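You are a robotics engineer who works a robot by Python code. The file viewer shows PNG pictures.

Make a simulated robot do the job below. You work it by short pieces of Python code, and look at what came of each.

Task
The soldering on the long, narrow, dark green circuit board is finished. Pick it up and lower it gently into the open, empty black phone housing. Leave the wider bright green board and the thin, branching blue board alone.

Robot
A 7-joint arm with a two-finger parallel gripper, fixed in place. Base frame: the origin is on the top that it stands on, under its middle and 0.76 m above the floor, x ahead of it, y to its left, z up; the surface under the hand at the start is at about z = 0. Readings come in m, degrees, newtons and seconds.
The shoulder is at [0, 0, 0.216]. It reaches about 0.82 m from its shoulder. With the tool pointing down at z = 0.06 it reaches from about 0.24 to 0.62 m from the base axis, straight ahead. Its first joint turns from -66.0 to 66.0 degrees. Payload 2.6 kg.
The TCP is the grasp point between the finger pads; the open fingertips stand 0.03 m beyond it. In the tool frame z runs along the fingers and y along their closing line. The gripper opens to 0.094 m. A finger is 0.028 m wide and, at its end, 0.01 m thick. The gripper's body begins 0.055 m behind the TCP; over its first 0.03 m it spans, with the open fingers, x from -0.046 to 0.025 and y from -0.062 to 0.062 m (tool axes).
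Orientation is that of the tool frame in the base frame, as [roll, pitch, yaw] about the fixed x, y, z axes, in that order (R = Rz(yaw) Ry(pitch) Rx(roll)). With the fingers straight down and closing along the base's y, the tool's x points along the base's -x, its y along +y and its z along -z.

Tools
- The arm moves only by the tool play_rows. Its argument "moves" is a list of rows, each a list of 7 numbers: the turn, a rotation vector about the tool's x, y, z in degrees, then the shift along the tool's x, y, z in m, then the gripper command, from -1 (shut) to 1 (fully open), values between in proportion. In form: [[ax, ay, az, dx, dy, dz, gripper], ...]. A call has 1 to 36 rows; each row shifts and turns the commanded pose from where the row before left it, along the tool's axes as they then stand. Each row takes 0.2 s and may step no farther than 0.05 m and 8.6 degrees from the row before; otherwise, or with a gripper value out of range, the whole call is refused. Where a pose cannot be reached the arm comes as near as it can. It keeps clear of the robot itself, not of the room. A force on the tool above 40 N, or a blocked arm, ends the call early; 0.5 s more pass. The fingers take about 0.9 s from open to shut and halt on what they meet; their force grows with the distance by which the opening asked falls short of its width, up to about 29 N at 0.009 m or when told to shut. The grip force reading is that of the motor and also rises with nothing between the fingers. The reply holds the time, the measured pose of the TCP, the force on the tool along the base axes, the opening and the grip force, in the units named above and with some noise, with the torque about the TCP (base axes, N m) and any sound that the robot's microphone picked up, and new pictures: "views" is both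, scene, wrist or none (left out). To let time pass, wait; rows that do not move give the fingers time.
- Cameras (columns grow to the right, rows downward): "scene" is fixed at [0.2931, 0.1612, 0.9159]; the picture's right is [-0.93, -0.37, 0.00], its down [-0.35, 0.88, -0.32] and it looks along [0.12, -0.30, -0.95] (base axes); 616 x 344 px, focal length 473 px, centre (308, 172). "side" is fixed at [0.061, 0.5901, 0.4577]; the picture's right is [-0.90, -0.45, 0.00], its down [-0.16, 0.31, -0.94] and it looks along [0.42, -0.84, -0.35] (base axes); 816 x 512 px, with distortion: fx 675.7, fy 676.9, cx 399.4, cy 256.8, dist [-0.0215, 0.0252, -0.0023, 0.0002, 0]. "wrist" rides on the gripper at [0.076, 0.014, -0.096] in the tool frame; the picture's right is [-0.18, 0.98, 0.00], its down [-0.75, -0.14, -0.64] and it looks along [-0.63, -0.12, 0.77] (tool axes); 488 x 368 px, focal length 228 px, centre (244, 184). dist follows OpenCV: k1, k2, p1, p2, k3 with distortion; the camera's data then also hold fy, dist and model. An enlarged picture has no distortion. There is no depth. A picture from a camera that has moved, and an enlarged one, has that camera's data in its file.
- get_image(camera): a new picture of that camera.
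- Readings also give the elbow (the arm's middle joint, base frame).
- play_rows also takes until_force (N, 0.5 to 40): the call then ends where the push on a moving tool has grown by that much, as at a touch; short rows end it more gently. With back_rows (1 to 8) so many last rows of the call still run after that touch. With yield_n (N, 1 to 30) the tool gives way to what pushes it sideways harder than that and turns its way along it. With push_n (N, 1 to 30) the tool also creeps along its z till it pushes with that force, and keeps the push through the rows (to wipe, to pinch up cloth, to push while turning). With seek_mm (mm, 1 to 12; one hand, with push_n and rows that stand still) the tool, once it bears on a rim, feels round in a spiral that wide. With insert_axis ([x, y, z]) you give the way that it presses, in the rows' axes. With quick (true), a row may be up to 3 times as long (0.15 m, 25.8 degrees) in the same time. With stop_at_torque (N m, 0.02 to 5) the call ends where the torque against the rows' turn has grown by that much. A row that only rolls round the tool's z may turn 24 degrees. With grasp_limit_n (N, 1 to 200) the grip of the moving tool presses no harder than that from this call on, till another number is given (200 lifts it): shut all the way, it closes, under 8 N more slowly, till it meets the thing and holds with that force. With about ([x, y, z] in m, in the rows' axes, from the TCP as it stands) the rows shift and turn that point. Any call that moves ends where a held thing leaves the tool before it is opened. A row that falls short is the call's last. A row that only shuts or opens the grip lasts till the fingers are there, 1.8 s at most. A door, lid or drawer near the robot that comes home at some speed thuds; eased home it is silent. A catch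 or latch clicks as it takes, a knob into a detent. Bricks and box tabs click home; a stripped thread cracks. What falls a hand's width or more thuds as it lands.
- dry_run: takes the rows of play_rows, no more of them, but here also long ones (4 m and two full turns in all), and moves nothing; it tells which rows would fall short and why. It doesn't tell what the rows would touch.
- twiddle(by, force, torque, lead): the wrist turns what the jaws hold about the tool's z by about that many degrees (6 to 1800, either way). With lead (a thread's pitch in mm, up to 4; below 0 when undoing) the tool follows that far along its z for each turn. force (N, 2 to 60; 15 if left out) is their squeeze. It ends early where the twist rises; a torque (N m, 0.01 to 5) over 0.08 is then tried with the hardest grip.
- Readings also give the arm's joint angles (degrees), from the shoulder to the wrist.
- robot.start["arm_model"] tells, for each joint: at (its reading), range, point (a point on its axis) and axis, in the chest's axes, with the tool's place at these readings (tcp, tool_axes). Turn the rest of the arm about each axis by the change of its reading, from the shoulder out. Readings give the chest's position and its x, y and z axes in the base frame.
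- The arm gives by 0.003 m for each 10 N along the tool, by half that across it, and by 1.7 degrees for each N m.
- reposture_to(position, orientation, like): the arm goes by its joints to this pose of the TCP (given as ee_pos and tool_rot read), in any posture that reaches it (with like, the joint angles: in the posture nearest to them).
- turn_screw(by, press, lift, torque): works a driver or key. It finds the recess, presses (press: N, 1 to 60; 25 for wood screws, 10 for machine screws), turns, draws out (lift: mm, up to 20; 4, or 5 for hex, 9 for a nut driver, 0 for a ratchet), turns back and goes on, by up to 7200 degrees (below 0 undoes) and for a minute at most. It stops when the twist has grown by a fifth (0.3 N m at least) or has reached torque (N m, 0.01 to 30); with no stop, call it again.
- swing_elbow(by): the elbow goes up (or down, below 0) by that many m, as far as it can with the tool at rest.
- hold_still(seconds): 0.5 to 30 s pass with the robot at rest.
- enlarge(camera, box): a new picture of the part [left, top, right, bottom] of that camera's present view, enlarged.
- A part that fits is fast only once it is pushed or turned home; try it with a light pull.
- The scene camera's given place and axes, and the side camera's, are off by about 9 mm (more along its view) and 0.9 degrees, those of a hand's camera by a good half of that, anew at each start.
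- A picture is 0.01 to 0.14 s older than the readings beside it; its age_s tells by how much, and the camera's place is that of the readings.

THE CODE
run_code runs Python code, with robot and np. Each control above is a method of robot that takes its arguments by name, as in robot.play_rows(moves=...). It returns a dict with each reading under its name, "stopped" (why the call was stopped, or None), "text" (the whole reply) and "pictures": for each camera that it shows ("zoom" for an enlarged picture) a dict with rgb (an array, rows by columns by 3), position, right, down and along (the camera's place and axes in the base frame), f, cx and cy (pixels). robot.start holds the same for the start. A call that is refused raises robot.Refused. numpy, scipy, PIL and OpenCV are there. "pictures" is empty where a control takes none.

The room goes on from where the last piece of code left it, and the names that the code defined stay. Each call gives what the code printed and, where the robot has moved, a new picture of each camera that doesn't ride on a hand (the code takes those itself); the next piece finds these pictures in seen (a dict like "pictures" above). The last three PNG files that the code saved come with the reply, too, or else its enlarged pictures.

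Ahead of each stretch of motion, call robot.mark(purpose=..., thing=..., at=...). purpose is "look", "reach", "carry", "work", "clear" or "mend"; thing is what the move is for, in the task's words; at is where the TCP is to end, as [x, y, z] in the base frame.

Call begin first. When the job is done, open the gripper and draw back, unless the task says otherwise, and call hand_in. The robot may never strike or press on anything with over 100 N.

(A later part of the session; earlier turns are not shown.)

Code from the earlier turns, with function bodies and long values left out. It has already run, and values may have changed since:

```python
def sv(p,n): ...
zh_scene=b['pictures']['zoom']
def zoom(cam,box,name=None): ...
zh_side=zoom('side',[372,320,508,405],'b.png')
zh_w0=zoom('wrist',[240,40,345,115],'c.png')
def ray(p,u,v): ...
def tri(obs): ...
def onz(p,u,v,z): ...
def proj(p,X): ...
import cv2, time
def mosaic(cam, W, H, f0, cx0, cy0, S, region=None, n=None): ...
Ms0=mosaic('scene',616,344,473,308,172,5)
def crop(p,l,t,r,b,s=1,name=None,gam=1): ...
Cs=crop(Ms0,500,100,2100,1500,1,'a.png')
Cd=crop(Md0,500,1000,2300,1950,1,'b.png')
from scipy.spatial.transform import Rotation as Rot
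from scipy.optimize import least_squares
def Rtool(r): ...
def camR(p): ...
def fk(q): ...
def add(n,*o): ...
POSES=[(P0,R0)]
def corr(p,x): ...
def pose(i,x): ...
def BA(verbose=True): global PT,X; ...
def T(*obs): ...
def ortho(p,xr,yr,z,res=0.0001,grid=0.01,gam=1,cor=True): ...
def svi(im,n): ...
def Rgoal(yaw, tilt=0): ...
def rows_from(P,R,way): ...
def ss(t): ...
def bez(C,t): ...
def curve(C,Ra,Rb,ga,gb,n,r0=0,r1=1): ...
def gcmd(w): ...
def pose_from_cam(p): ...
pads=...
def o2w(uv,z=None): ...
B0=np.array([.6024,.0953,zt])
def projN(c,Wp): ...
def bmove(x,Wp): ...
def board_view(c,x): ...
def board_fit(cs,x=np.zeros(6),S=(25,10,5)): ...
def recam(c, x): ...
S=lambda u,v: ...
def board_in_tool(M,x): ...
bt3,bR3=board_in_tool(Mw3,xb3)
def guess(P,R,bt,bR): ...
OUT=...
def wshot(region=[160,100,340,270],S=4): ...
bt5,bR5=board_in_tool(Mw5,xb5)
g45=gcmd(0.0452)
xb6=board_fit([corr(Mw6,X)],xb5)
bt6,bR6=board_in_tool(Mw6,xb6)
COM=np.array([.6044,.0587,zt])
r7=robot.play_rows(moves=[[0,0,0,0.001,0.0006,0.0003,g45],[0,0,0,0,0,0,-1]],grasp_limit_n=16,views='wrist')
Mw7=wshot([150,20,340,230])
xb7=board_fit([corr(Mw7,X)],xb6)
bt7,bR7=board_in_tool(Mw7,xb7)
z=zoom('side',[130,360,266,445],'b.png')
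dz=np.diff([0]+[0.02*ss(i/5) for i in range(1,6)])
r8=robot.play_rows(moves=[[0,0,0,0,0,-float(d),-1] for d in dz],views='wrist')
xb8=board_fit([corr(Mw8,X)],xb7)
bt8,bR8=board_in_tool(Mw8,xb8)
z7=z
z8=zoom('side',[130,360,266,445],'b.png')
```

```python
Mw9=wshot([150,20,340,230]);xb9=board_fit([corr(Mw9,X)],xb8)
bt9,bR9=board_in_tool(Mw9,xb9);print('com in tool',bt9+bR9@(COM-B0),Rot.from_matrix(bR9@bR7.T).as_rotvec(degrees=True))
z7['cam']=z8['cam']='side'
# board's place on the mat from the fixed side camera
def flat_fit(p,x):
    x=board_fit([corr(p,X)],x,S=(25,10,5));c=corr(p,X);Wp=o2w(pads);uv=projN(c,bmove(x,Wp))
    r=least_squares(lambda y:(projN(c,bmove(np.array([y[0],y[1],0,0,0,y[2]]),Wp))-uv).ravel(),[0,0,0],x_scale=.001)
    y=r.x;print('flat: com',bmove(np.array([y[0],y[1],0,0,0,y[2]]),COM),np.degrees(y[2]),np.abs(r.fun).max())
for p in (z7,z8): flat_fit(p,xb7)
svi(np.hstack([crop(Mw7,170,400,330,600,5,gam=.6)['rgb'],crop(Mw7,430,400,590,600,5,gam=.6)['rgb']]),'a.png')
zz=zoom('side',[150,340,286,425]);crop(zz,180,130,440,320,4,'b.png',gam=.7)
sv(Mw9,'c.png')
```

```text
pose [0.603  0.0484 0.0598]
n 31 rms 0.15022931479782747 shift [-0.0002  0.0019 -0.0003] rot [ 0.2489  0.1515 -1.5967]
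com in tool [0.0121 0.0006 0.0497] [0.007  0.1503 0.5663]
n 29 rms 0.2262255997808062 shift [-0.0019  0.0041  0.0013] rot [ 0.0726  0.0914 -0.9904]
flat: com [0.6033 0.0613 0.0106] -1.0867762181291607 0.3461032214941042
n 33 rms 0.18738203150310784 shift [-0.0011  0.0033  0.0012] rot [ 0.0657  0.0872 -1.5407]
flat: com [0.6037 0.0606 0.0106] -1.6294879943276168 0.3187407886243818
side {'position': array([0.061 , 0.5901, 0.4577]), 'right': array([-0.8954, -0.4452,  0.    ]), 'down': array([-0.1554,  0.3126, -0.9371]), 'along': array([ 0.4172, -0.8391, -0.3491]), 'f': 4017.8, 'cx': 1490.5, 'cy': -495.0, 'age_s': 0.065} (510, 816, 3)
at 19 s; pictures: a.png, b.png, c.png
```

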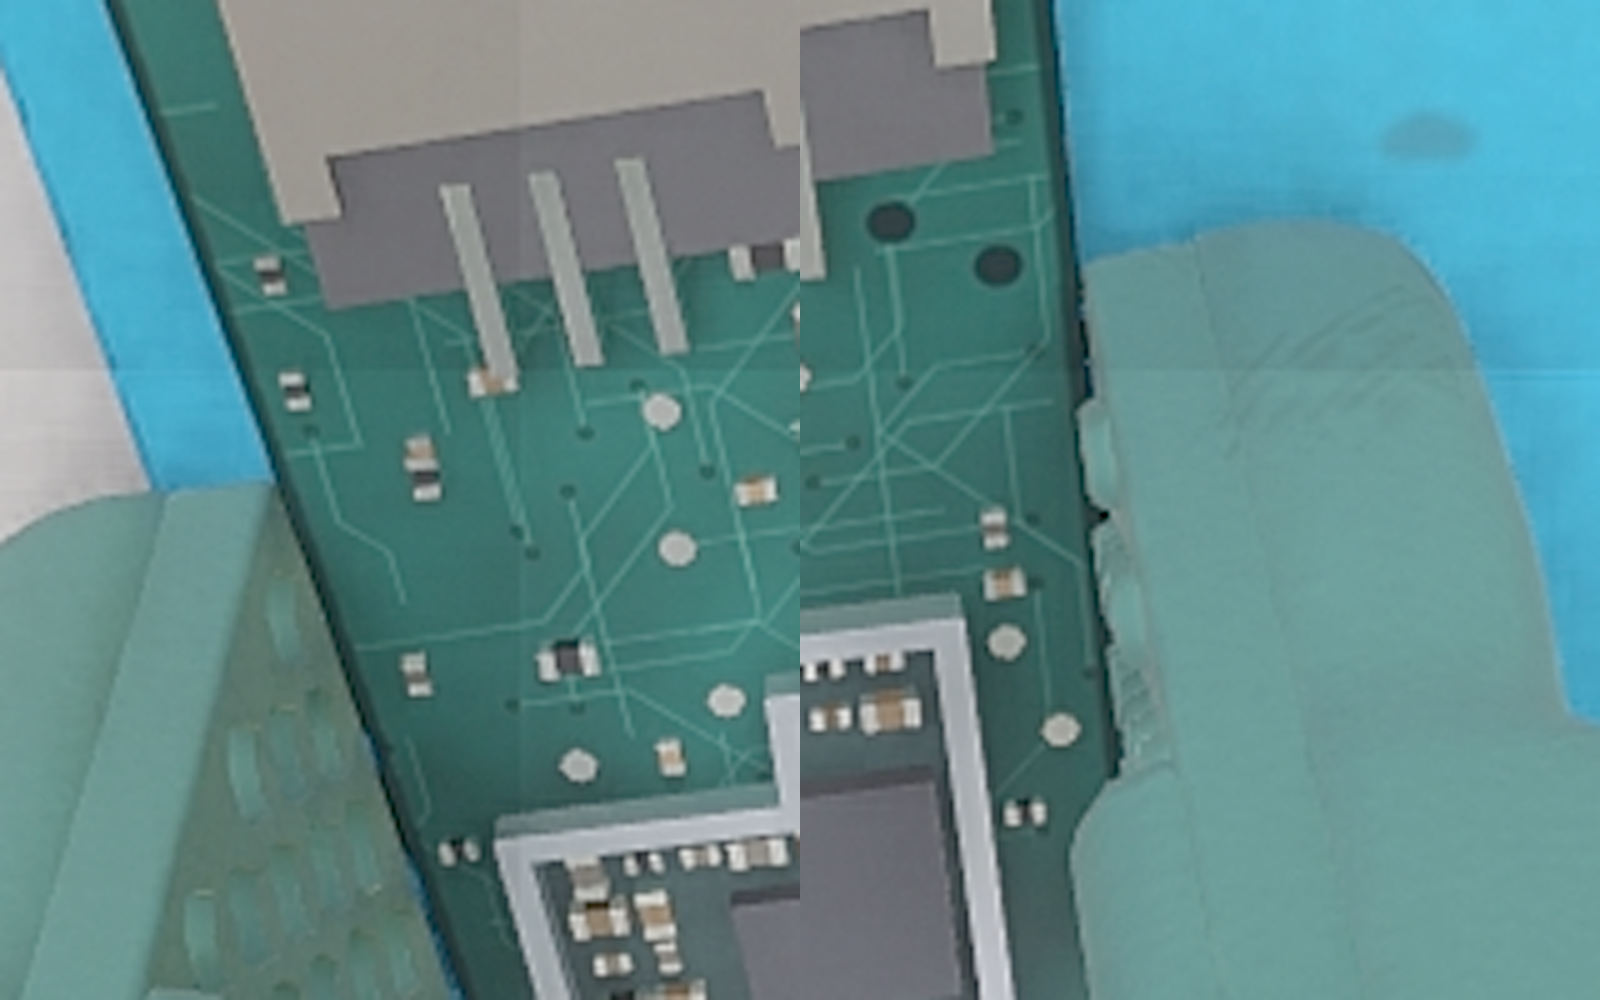

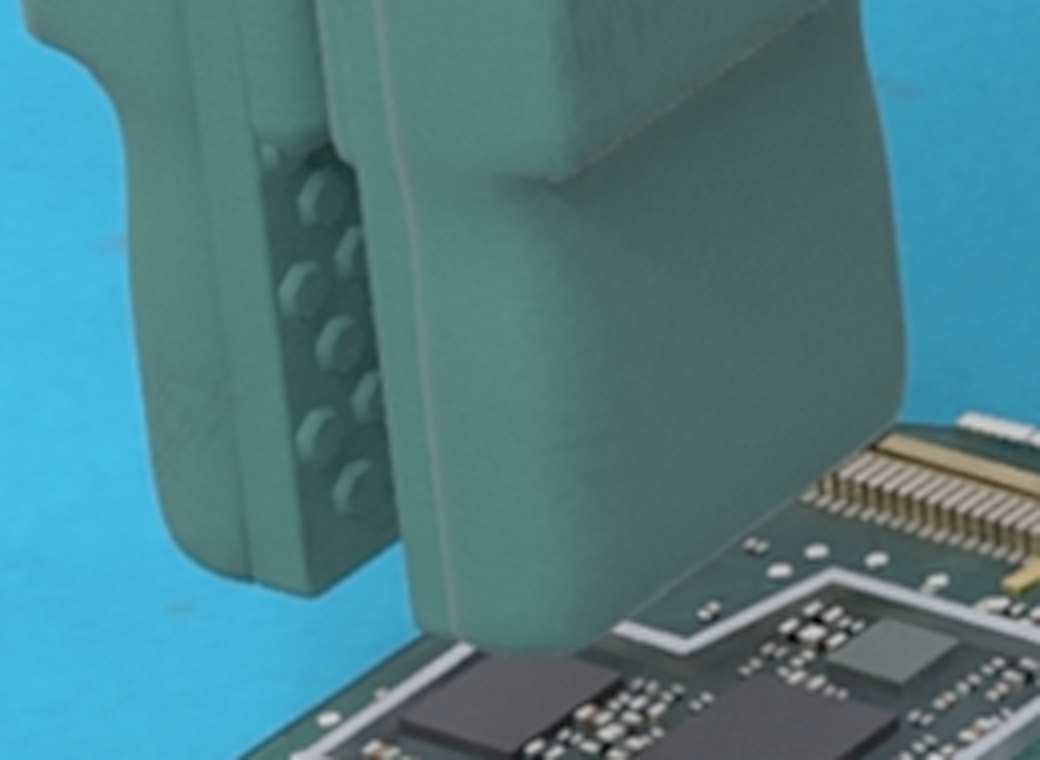

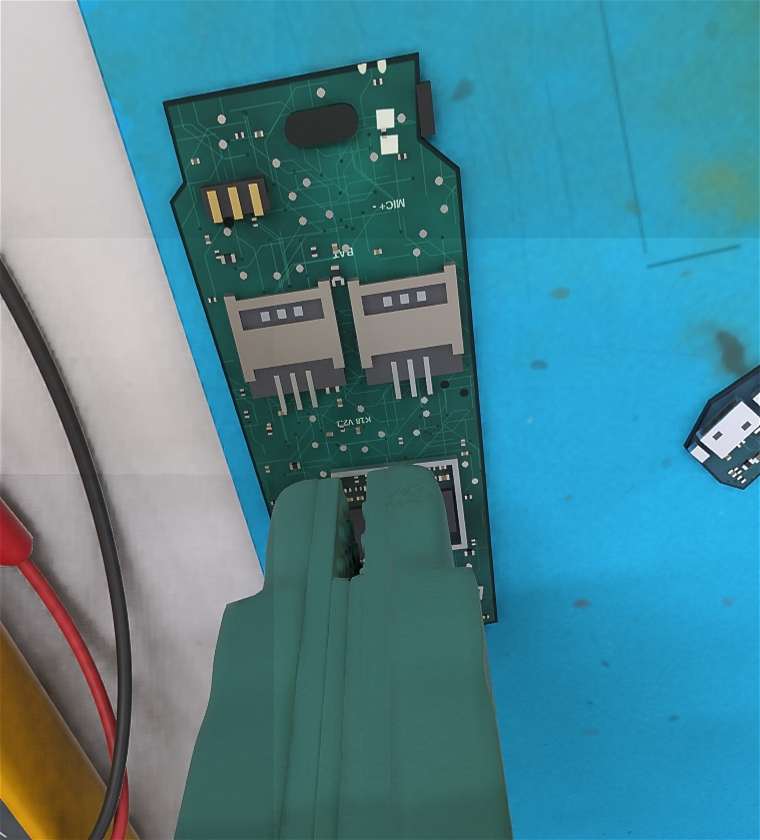

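```python
robot.mark(purpose='mend',thing='long, narrow, dark green circuit board',at=[0.6038,0.0485,0.040])
g44=gcmd(0.044)
dz=[.004,.005,.005,.003,.0015,.001,.0008,.0008,.0008]
rows=[[0,0,0,0,0,0,g44]]+[[0,0,.35*(i<2),0,.00022*(i<2),d,g44] for i,d in enumerate(dz)]
r10=robot.play_rows(moves=rows,until_force=15,grasp_limit_n=200,views='wrist');print(r10['text'])
np.set_printoptions(precision=5,suppress=True)
def inhand(x0,tag=None):
    M=wshot([150,20,340,230]);x=board_fit([corr(M,X)],x0 if tag is None else guess(*POSES[-1],*tag))
    bt,bR=board_in_tool(M,x);ax=bR@np.array([-.0507,1,0]);nn=bR@np.array([0,0,-1.])
    print('com in tool mm',1000*(bt+bR@(COM-B0)),'yaw %.2f pitch %.2f roll %.2f'%(np.degrees(np.arctan2(ax[1],ax[0])),np.degrees(np.arctan2(-ax[2],ax[0])),np.degrees(-nn[1])))
    return M,x,(bt,bR)
Mw10,xb10,h10=inhand(xb9)
for bt,bR in [(bt3,bR3),(bt5,bR5),(bt6,bR6),(bt7,bR7)]:print(bt,bt+bR@(COM-B0))
sv(Mw10,'a.png');z10=zoom('side',[130,360,266,445]);crop(z10,240,120,640,320,3,'b.png')
```

```text
clock: 21.9
ee_pos: [0.6031, 0.05, 0.0412]
tool_rot: [-179.9, -0.1, 91.6]
force: [-2.9, -0.2, 4.4]
wrist_torque: [0.01, -0.07, 0.0]
gripper_width: 0.0437
grip_force: 0.1
joint angles: [-7.9, 70.0, -10.5, 35.9, -16.0, 89.0, 63.8]
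elbow: [0.2965, 0.0364, 0.2951]
joints allow a turn about the tool's z of: [120.0, -240.0]
chest position: [-0.0002, 0.0004, 0.2162]
chest axes: [[1.0, 0.0, 0.0001], [0.0, 1.0, 0.0], [-0.0001, 0.0, 1.0]]
pose [0.60406 0.05044 0.03988]
n 35 rms 0.14258103578338033 shift [ 0.0007   0.00269 -0.00053] rot [ 0.02633 -0.04734 -1.58694]
com in tool mm [10.97038  0.32148 29.83195] yaw 0.18 pitch 0.15 roll -0.07
[0.00622 0.00001 0.02974] [-0.03043 -0.00032  0.02983]
[0.00787 0.00006 0.02972] [-0.02878 -0.00033  0.02983]
[0.0493  0.00055 0.02981] [0.01264 0.00066 0.02989]
[ 0.04808 -0.00004  0.02978] [0.01143 0.00001 0.02985]
side {'position': array([0.061 , 0.5901, 0.4577]), 'right': array([-0.8954, -0.4452,  0.    ]), 'down': array([-0.1554,  0.3126, -0.9371]), 'along': array([ 0.4172, -0.8391, -0.3491]), 'f': 4010.1, 'cx': 1608.2, 'cy': -613.1, 'age_s': 0.053} (510, 816, 3)
at 22 s; pictures: scene, side, a.png, b.png
```

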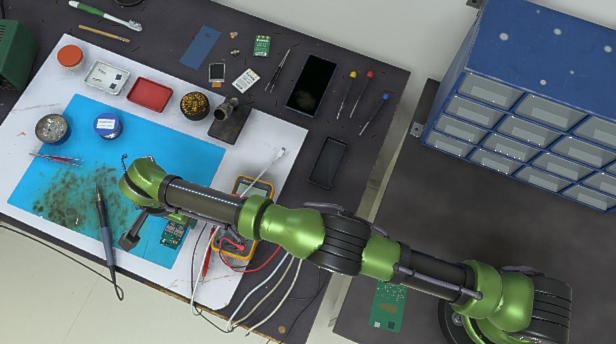

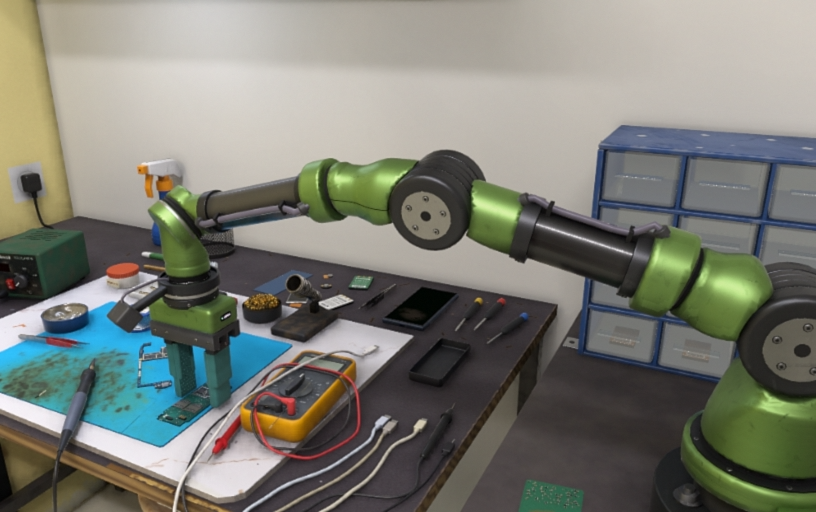

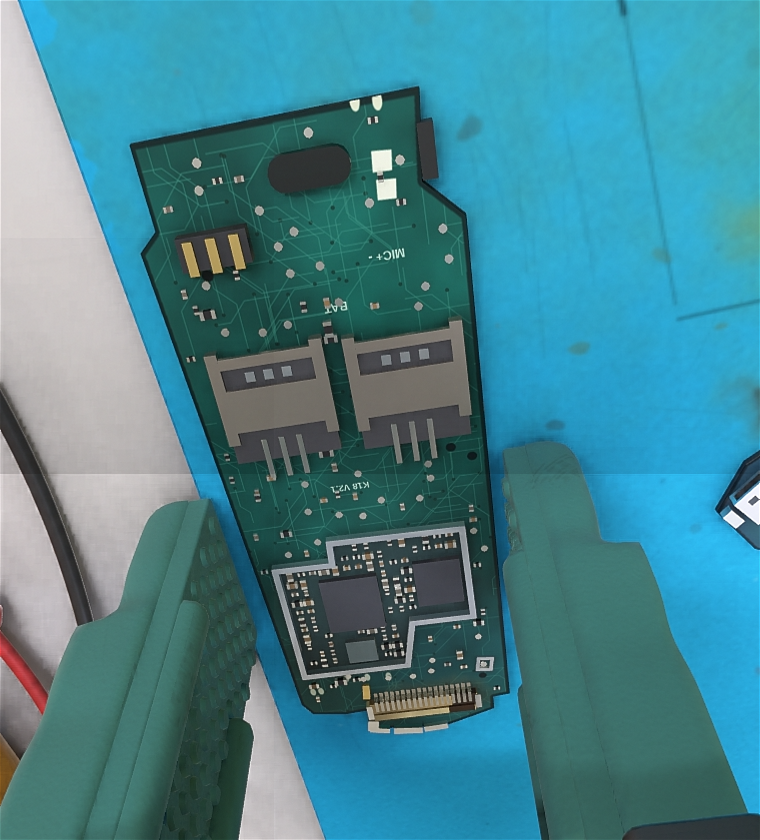

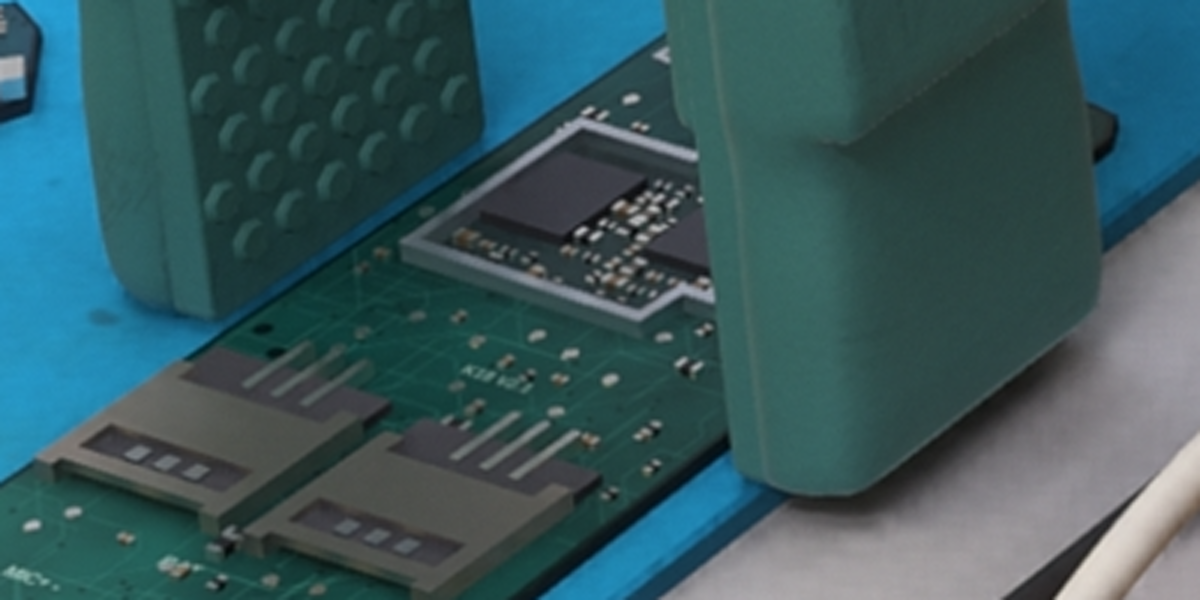

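```python
gh=gcmd(0.0365)
robot.mark(purpose='mend',thing='long, narrow, dark green circuit board',at=[0.6038,0.050,0.0403])
r11=robot.play_rows(moves=[[0,0,0,0,0,-.0003,gcmd(0.0402)],[0,0,0,0,0,0,gh]],views='wrist');print(r11['text'])
Mw11,xb11,h11=inhand(xb10)
if r11['grip_force']>4 and r11['gripper_width']>.038:
    robot.mark(purpose='carry',thing='long, narrow, dark green circuit board',at=[0.3795,-0.180,0.045])
    r12=robot.play_rows(moves=[[0,0,0,0,0,-d,gh] for d in (.0007,.0013,.0017,.0013)],views='wrist');print(r12['text'])
    z12=zoom('side',[130,360,266,445],'b.png')
    try: Mw12,xb12,h12=inhand(None,h11);sv(Mw12,'a.png')
    except Exception as e: print(e)
```

```text
clock: 22.6
ee_pos: [0.6032, 0.05, 0.0412]
tool_rot: [-180.0, -0.1, 91.6]
force: [-0.4, 0.1, 2.8]
wrist_torque: [0.0, 0.04, -0.02]
gripper_width: 0.0393
grip_force: 8.1
joint angles: [-7.9, 69.9, -10.4, 36.2, -15.9, 88.7, 64.0]
elbow: [0.299, 0.035, 0.2937]
joints allow a turn about the tool's z of: [120.0, -240.0]
chest position: [-0.0002, 0.0004, 0.2162]
chest axes: [[1.0, 0.0, 0.0], [0.0, 1.0, 0.0], [0.0, 0.0, 1.0]]
pose [0.60419 0.04963 0.04022]
n 35 rms 0.14054202892726475 shift [ 0.00038  0.00198 -0.00008] rot [ 0.12559  0.19101 -1.43844]
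com in tool mm [11.02234  0.00582 29.81356] yaw 0.10 pitch 0.14 roll 0.13
clock: 23.7
ee_pos: [0.6057, 0.0497, 0.044]
tool_rot: [-180.0, -0.1, 91.6]
force: [0.6, -1.8, -1.0]
wrist_torque: [-0.04, -0.03, 0.01]
gripper_width: 0.0392
grip_force: 8.0
joint angles: [-7.9, 69.8, -10.6, 35.6, -16.1, 89.5, 63.7]
elbow: [0.299, 0.035, 0.2937]
joints allow a turn about the tool's z of: [120.0, -240.0]
chest position: [-0.0002, 0.0004, 0.2162]
chest axes: [[1.0, 0.0, 0.0], [0.0, 1.0, 0.0], [0.0, 0.0, 1.0]]
side {'position': array([0.061 , 0.5901, 0.4577]), 'right': array([-0.8954, -0.4452,  0.    ]), 'down': array([-0.1554,  0.3126, -0.9371]), 'along': array([ 0.4172, -0.8391, -0.3491]), 'f': 4010.1, 'cx': 1608.2, 'cy': -613.1, 'age_s': 0.103} (510, 816, 3)
pose [0.60466 0.05151 0.04489]
n 35 rms 0.14041315571414112 shift [0.00085 0.00382 0.00448] rot [ 0.0159   0.13453 -1.41391]
com in tool mm [11.05192  0.00597 29.82689] yaw 0.09 pitch 0.16 roll 0.10
at 24 s; pictures: scene, side, b.png, a.png
```

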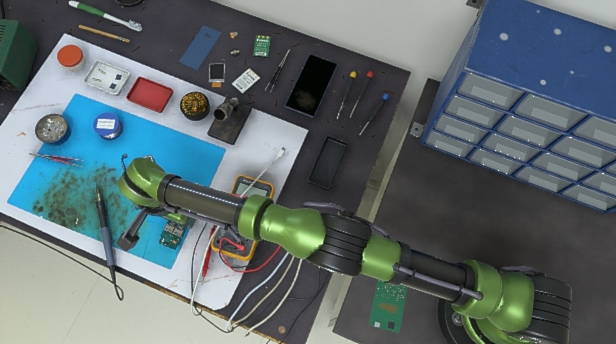

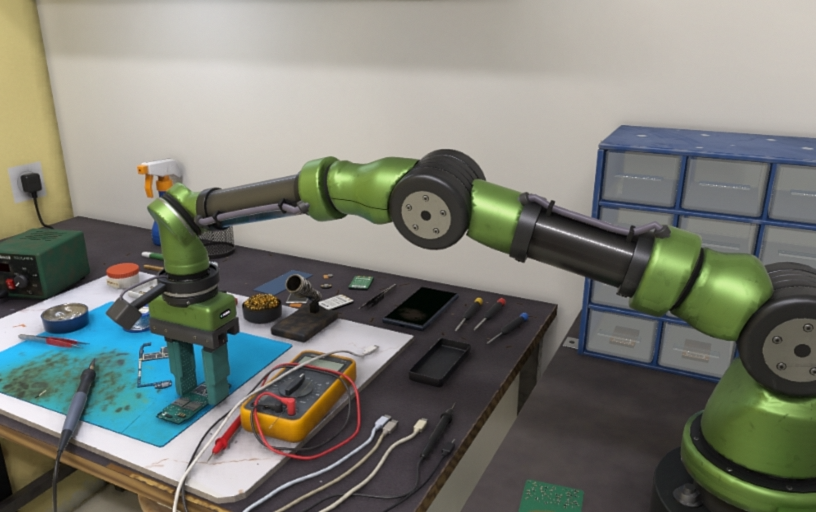

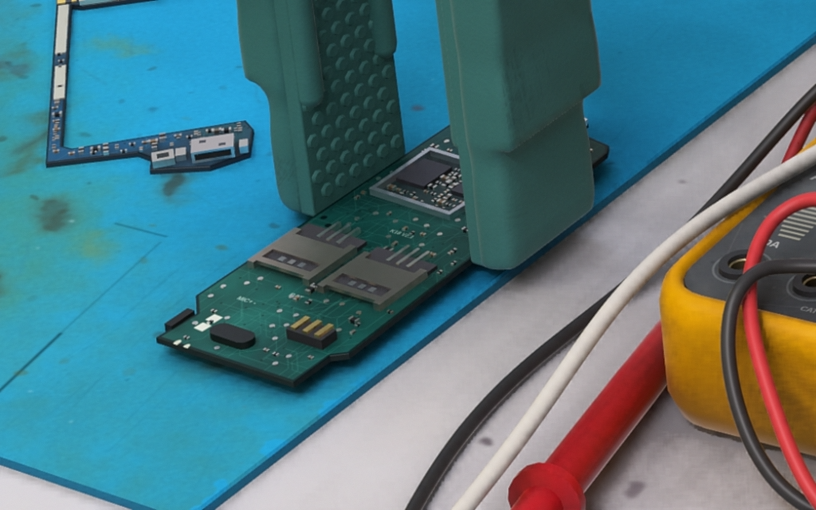

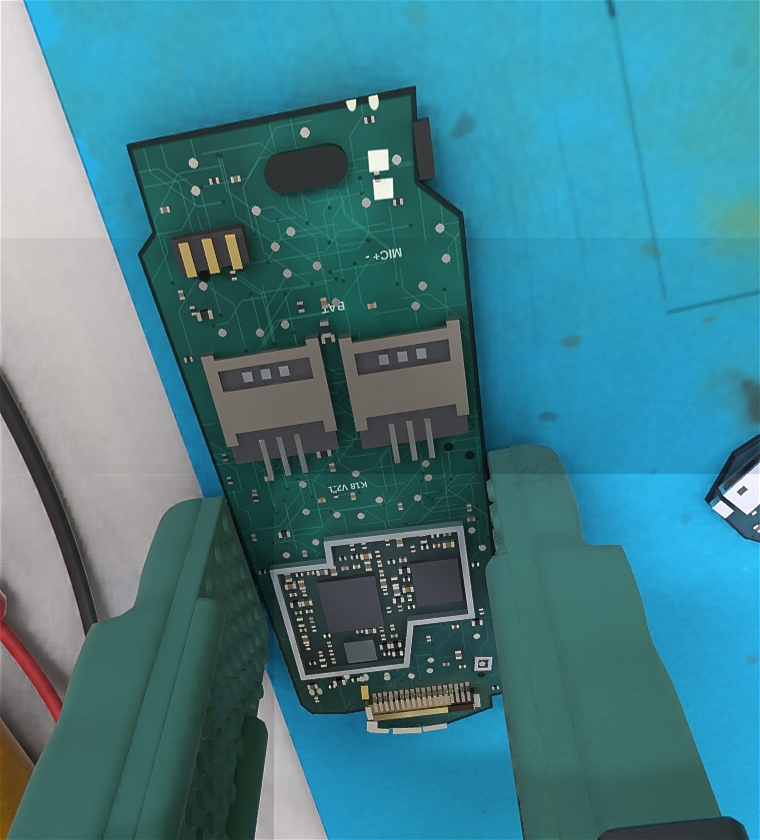

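```python
print('plug',T((Cs,711,1143),(Cd,663,600))[0],'red loop',T((Cs,622,1096),(Cd,565,577))[0],'white',T((Cs,778,797),(Cd,800,415))[0],'coil',T((Cs,597,472),(Cd,675,132))[0],'red',T((Cs,650,875),(Cd,650,457))[0])
for n,a,b,c in [('+x+y',(222,241),(215,306),(428,246)),('-x+y',(316,277),(417,358),(438,68)),('-x-y',(394,77),(594,144),(43,148)),('+x-y',(306,45),(411,106),(70,310))]:
    print(n,T((zh_scene,*a),(zh_side,*b),(zh_w0,*c))[0])
svi(np.hstack([ortho(p,(.35,.41),(-.235,-.11),.0122,gam=.6) for p in (Ms0,zh_side,zh_w0)]),'b.png')
OT=(o2w(OUT)-B0)@h12[1].T+h12[0];print(OT*1000)
```

```text
plug [0.45919 0.06367 0.05445] red loop [0.49733 0.05923 0.04881] white [ 0.49758 -0.07022  0.03755] coil [ 0.60406 -0.15306  0.08655] red [ 0.52747 -0.02388  0.03796]
+x+y [ 0.40282 -0.11576  0.01234]
-x+y [ 0.3554  -0.11601  0.01194]
-x-y [ 0.35623 -0.22387  0.01238]
+x-y [ 0.40255 -0.22337  0.01217]
[[-35.38059  18.61123  29.98769]
 [-35.52384  15.59968  29.98267]
 [-38.51976  15.44332  29.99061]
 [-41.26201   6.58838  29.98222]
 [-41.85938  -1.15326  29.96995]
 [-40.1486   -7.07213  29.95462]
 [-38.79826  -8.00302  29.94925]
 [-34.80371  -7.79454  29.93866]
 [-35.02077 -11.31063  29.93294]
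 [-33.88313 -17.76009  29.91823]
 [-31.21371 -19.02268  29.90864]
 [ -8.68183 -19.04838  29.84679]
 [ 48.98475 -20.74519  29.68555]
 [ 51.14091 -17.92899  29.6847 ]
 [ 60.74346 -17.72824  29.65872]
 [ 60.33323  16.9975   29.72223]
 [ 50.06811  16.06123  29.74871]
 [ 46.12822  20.562    29.7676 ]]
at 24 s; pictures: b.png
```

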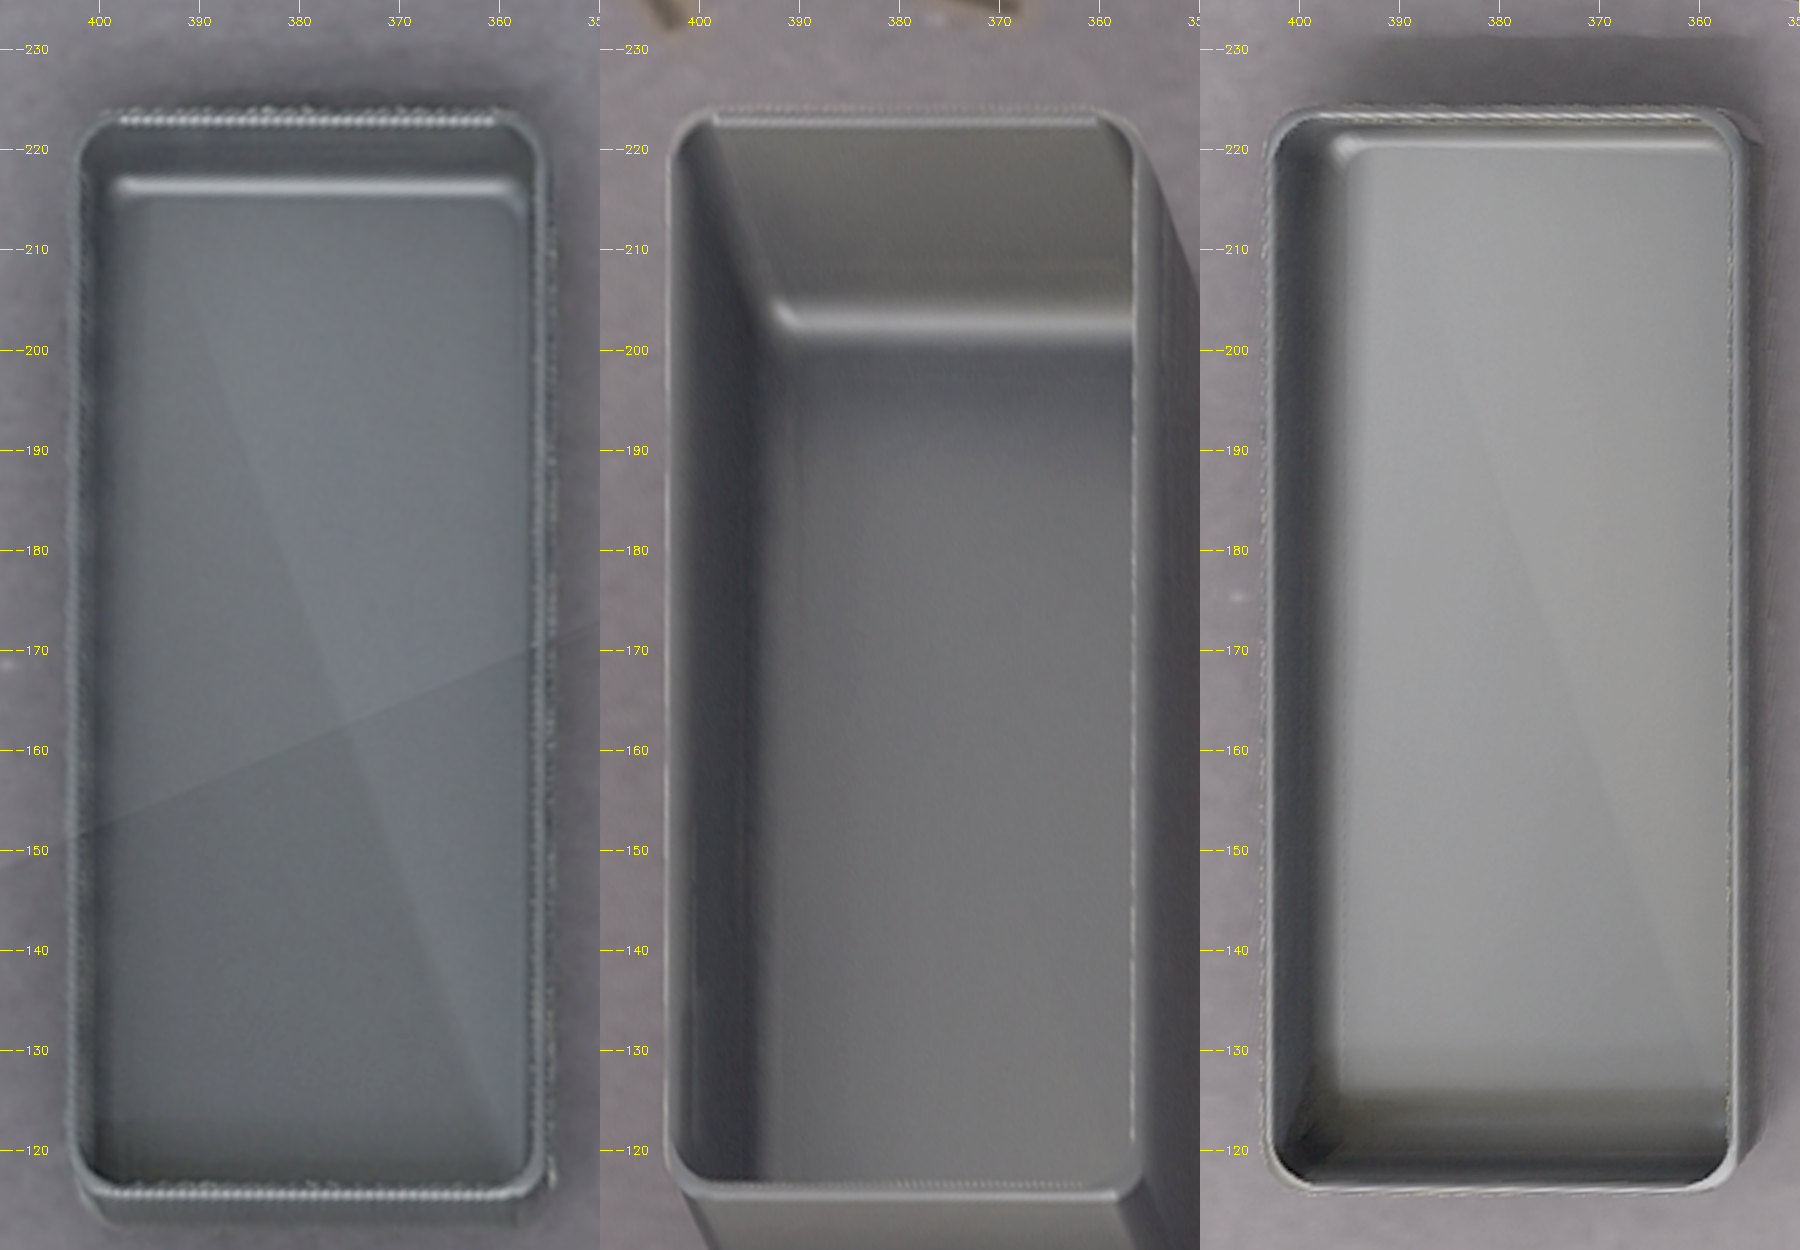

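```python
Pa=np.array([0.6045,0.0505,0.0445]);Ra=Rgoal(1.55);Pb=np.array([0.3794,-0.1790,0.0545]);Rb=Rgoal(0.05)
W=curve([Pa,Pa+[0,-.005,.095],Pb+[.012,.012,.085],Pb],Ra,Rb,gh,gh,24,.1,.9)
pp=np.array([w[0] for w in W]);print(pp)
ok=all((p[2]-.031>0.068) for p in pp if 0.44<p[0]<0.56);print(ok)
rows=rows_from(Pa,Ra,W);d=robot.dry_run(moves=rows);print(d['text'])
if ok and 'every row' in d['text']:
    robot.mark(purpose='carry',thing='long, narrow, dark green circuit board',at=[0.3794,-0.179,0.0437])
    r13=robot.play_rows(moves=rows,views='wrist');print(r13['text'])
    z13=zoom('side',[372,315,508,400],'b.png');z13['cam']='side'
    Mw13,xb13,h13=inhand(None,h12);crop(Mw13,0,0,760,840,1.5,'a.png',gam=.7)
```

```text
[[ 0.60447  0.05037  0.04639]
 [ 0.60407  0.04968  0.05179]
 [ 0.60243  0.04762  0.06006]
 [ 0.59856  0.04323  0.07008]
 [ 0.59193  0.03606  0.08036]
 [ 0.58265  0.02629  0.08983]
 [ 0.57119  0.0144   0.09799]
 [ 0.55801  0.00085  0.10468]
 [ 0.54353 -0.01394  0.10989]
 [ 0.5281  -0.02962  0.11366]
 [ 0.51205 -0.04588  0.11603]
 [ 0.49567 -0.06241  0.11702]
 [ 0.47926 -0.07894  0.11665]
 [ 0.46311 -0.09519  0.11496]
 [ 0.4475  -0.11086  0.11193]
 [ 0.43274 -0.12565  0.10758]
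 [ 0.41915 -0.13927  0.10192]
 [ 0.40708 -0.15134  0.09499]
 [ 0.39692 -0.1615   0.08693]
 [ 0.38907 -0.16934  0.07807]
 [ 0.38379 -0.17462  0.0692 ]
 [ 0.3809  -0.1775   0.06153]
 [ 0.37969 -0.17871  0.05635]
 [ 0.3794  -0.179    0.0545 ]]
True
every row is in reach
clock: 28.9
ee_pos: [0.3802, -0.1805, 0.0555]
tool_rot: [-180.0, 0.0, 90.1]
force: [0.1, 0.4, 0.4]
wrist_torque: [-0.02, -0.01, -0.01]
gripper_width: 0.0392
grip_force: 7.7
joint angles: [14.7, 33.0, -13.5, 104.7, -2.7, 50.6, 42.8]
elbow: [0.1848, -0.0536, 0.4612]
joints allow a turn about the tool's z of: [230.0, -250.0]
chest position: [-0.0002, 0.0004, 0.2162]
chest axes: [[1.0, 0.0, 0.0], [0.0, 1.0, 0.0], [0.0, 0.0, 1.0]]
side {'position': array([0.061 , 0.5901, 0.4577]), 'right': array([-0.8954, -0.4452,  0.    ]), 'down': array([-0.1554,  0.3126, -0.9371]), 'along': array([ 0.4172, -0.8391, -0.3491]), 'f': 4041.0, 'cx': 164.5, 'cy': -347.8, 'age_s': 0.047} (510, 816, 3)
pose [ 0.38034 -0.18012  0.05574]
n 35 rms 0.1413567419513172 shift [-0.22209 -0.22781  0.01529] rot [ 0.01473 -0.02689 -2.96004]
com in tool mm [11.02836  0.0052  29.86227] yaw 0.08 pitch 0.14 roll 0.10
at 29 s; pictures: scene, side, b.png, a.png
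```

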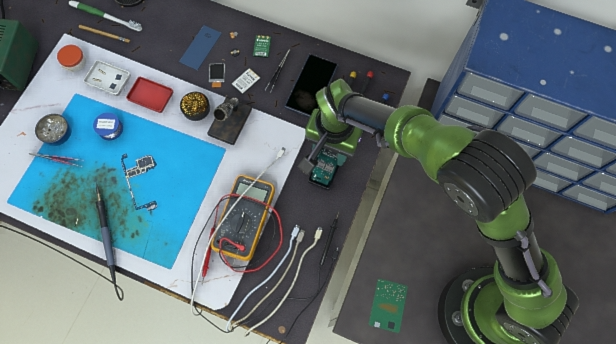

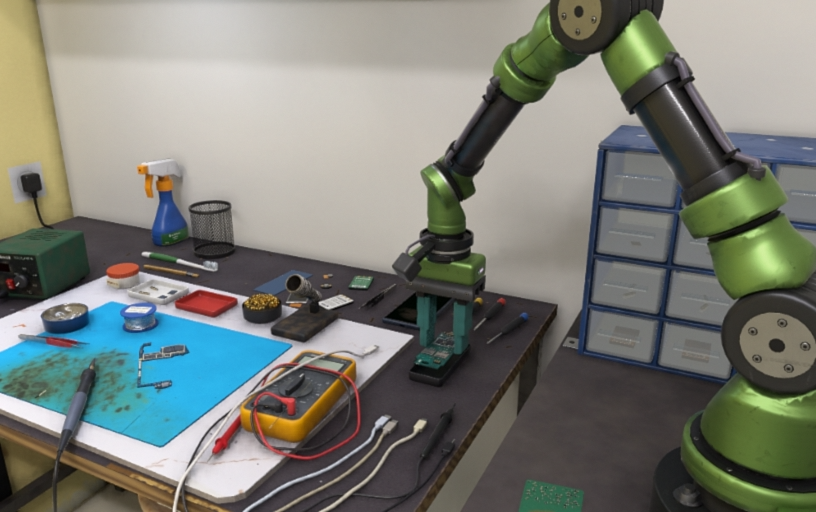

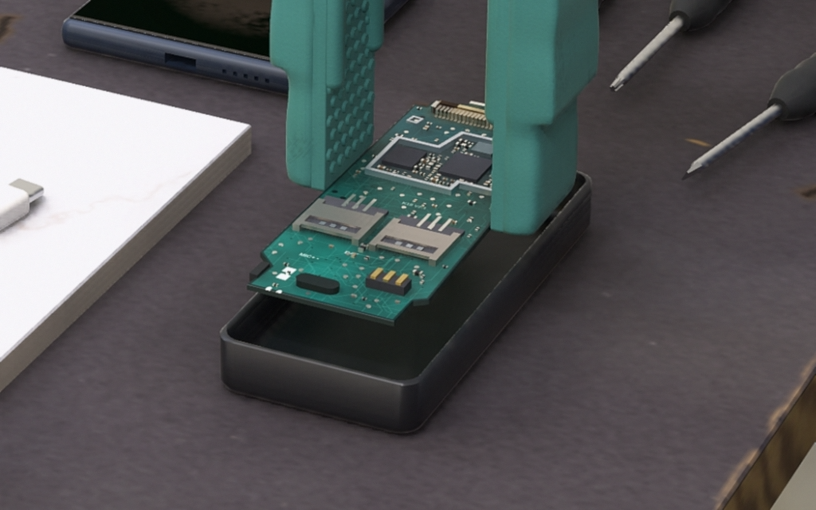

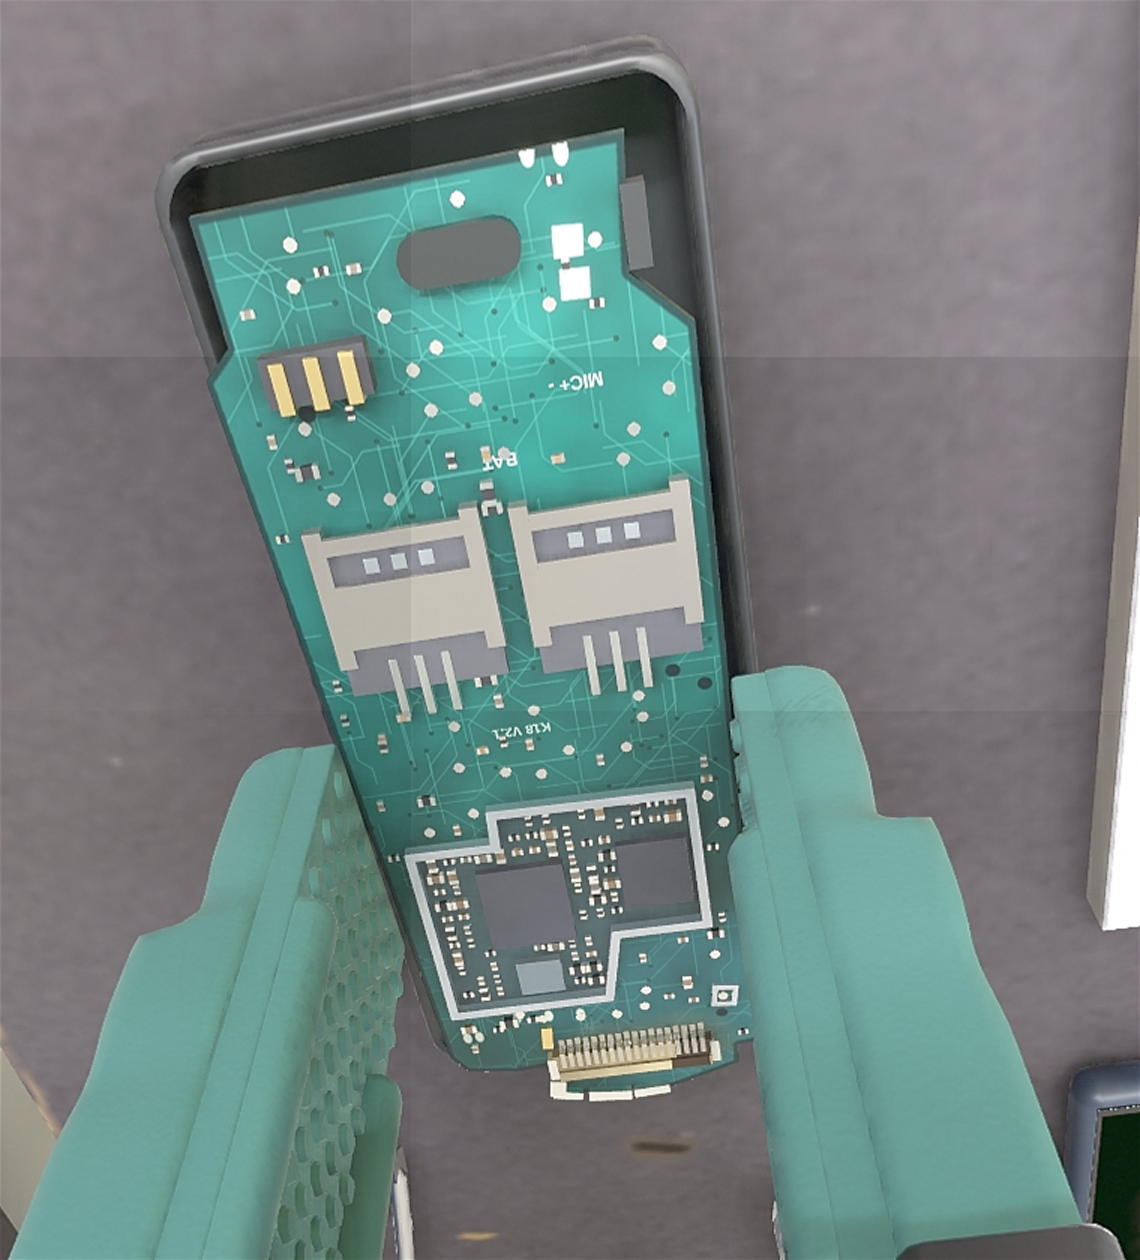

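```python
def overlay(p,x,zr=.0122,c=None):
    im=ortho(p if c is None else c,(.35,.41),(-.235,-.11),zr,gam=.6,cor=c is None)
    Wp=bmove(x,o2w(OUT));q=np.c_[(.41-Wp[:,0])*1e4,(Wp[:,1]+.235)*1e4]
    cv2.polylines(im,[q.round().astype(np.int32)],True,(255,0,0),1);return im
s13=zoom('scene',[276,132,379,190]);s13['cam']='scene'
xs13=board_fit([corr(z13,X),corr(s13,X)],xb13)
for x in (xb13,xs13):
    Wp=bmove(x,o2w(OUT));print(Wp.min(0),Wp.max(0),(Wp.min(0)+Wp.max(0))/2)
svi(np.hstack([overlay(Mw13,xb13),overlay(zh_w0,xb13),overlay(zh_side,xs13)]),'a.png')
print('slab',T((Mw13,1103/1.5,929/1.5),(z13,251,125)),PT['slab'],'burn2',T((Mw13,660/1.5,1146/1.5),(Cs,1213,534),(Cd,1356,354)),PT['burn2'],onz(corr(Mw13,X),660/1.5,1146/1.5,-.0009))
```

```text
scene {'position': array([0.2931, 0.1612, 0.9159]), 'right': array([-0.9281, -0.3724,  0.    ]), 'down': array([-0.3523,  0.878 , -0.3239]), 'along': array([ 0.1206, -0.3006, -0.9461]), 'f': 2802.8, 'cx': 192.3, 'cy': 237.2, 'age_s': 0.075} (344, 616, 3)
n 65 rms 0.33147999968215663 shift [-0.22266 -0.2269   0.01499] rot [-0.04192  0.09331 -2.91811]
[ 0.35964 -0.22208  0.02584] [ 0.40095 -0.11948  0.02588] [ 0.3803  -0.17078  0.02586]
[ 0.35908 -0.22116  0.02552] [ 0.40039 -0.11858  0.02564] [ 0.37974 -0.16987  0.02558]
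slab (array([ 0.44546, -0.22309,  0.00558]), [np.float64(3.228275653484798e-06), np.float64(3.2282756533645166e-06)]) [ 0.44461 -0.22122  0.00673] burn2 (array([ 0.38129, -0.26009, -0.00104]), [np.float64(0.00046862270652174386), np.float64(0.00034658060360003636), np.float64(0.00038106267265949114)]) [ 0.38101 -0.25975 -0.00091] [ 0.38169 -0.26028 -0.0009 ]
at 29 s; pictures: a.png
```

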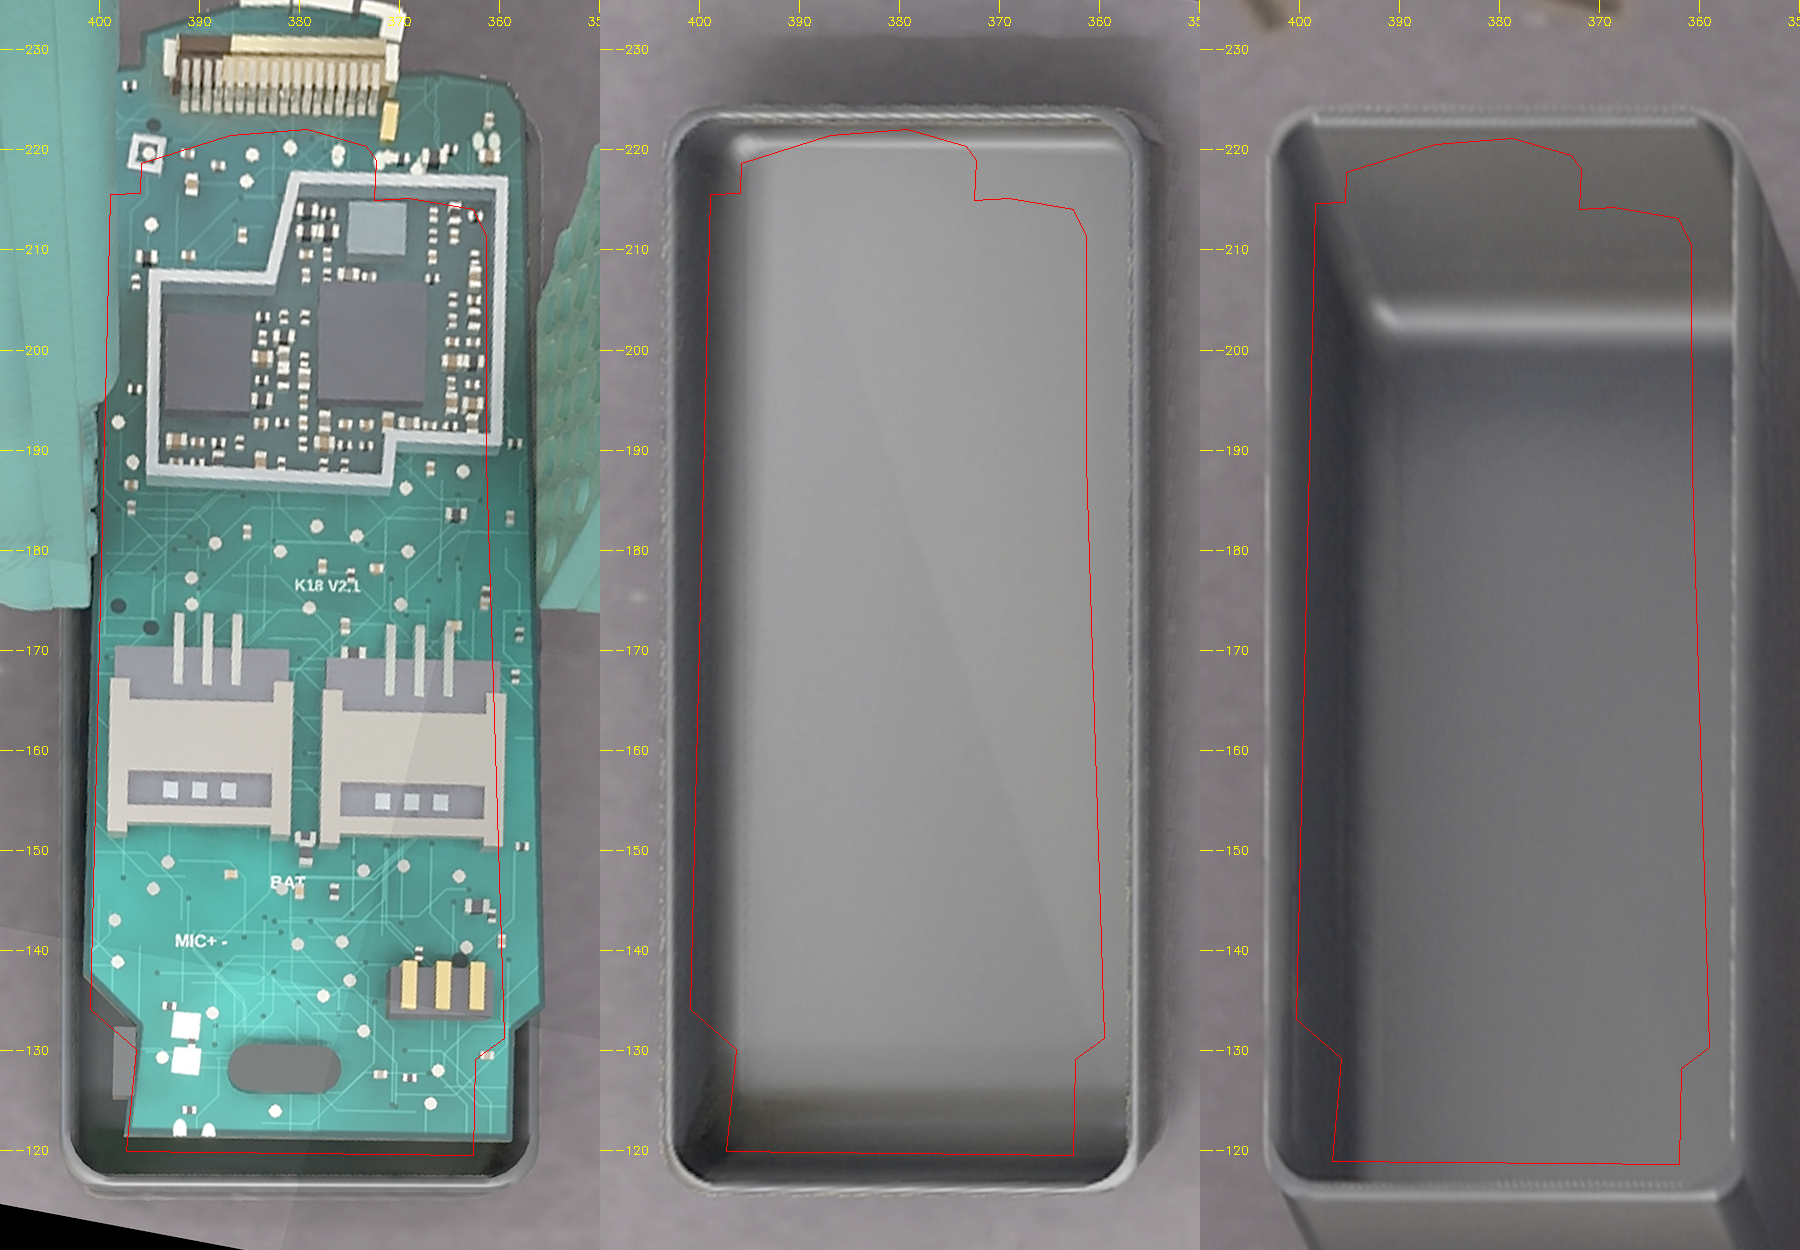

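```python
robot.mark(purpose='carry',thing='long, narrow, dark green circuit board',at=[0.3797,-0.1793,0.0437])
dz=np.diff([0]+[ss(i/5) for i in range(1,6)])
r14=robot.play_rows(moves=[[0,0,0,.00035*float(d),-.00035*float(d),.0103*float(d),gh] for d in dz],until_force=2.5,views='wrist');print(r14['text'])
def check(h):
    z=zoom('side',[372,315,508,400],'b.png');z['cam']='side';s=zoom('scene',[276,132,379,190]);s['cam']='scene'
    M,xw,h=inhand(None,h);xs=board_fit([corr(z,X),corr(s,X)],xw)
    for x in (xw,xs):
        Wp=bmove(x,o2w(OUT));print(Wp.min(0),Wp.max(0),(Wp.min(0)+Wp.max(0))/2)
    svi(np.hstack([overlay(M,xw),overlay(z,xs),overlay(zh_side,xs)]),'a.png');return M,z,s,xw,xs,h
c14=check(h13)
```

```text
clock: 30.3
ee_pos: [0.3784, -0.1822, 0.0451]
tool_rot: [-180.0, 0.1, 90.1]
force: [0.4, 0.3, -0.6]
wrist_torque: [0.01, -0.02, -0.02]
gripper_width: 0.0392
grip_force: 7.1
joint angles: [15.1, 34.2, -13.2, 105.2, -1.8, 48.7, 42.9]
elbow: [0.1891, -0.0575, 0.4555]
joints allow a turn about the tool's z of: [230.0, -250.0]
chest position: [-0.0002, 0.0004, 0.2162]
chest axes: [[1.0, 0.0, 0.0], [0.0, 1.0, 0.0], [0.0, 0.0, 1.0]]
side {'position': array([0.061 , 0.5901, 0.4577]), 'right': array([-0.8954, -0.4452,  0.    ]), 'down': array([-0.1554,  0.3126, -0.9371]), 'along': array([ 0.4172, -0.8391, -0.3491]), 'f': 4041.0, 'cx': 164.5, 'cy': -347.8, 'age_s': 0.05} (510, 816, 3)
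scene {'position': array([0.2931, 0.1612, 0.9159]), 'right': array([-0.9281, -0.3724,  0.    ]), 'down': array([-0.3523,  0.878 , -0.3239]), 'along': array([ 0.1206, -0.3006, -0.9461]), 'f': 2802.8, 'cx': 192.3, 'cy': 237.2, 'age_s': 0.078} (344, 616, 3)
pose [ 0.37931 -0.18091  0.04578]
n 35 rms 0.1353059329127448 shift [-0.22334 -0.2286   0.00533] rot [ 0.00921 -0.02228 -2.72454]
com in tool mm [11.03589  0.0054  29.8521 ] yaw 0.08 pitch 0.16 roll 0.08
n 65 rms 0.22765119024279926 shift [-0.22408 -0.22717  0.00469] rot [-0.05525  0.12858 -2.90666]
[ 0.3584  -0.22287  0.01588] [ 0.39972 -0.12035  0.01591] [ 0.37906 -0.17161  0.0159 ]
[ 0.35765 -0.22144  0.01521] [ 0.39897 -0.11886  0.01537] [ 0.37831 -0.17015  0.01529]
at 30 s; pictures: scene, side, b.png, a.png
```

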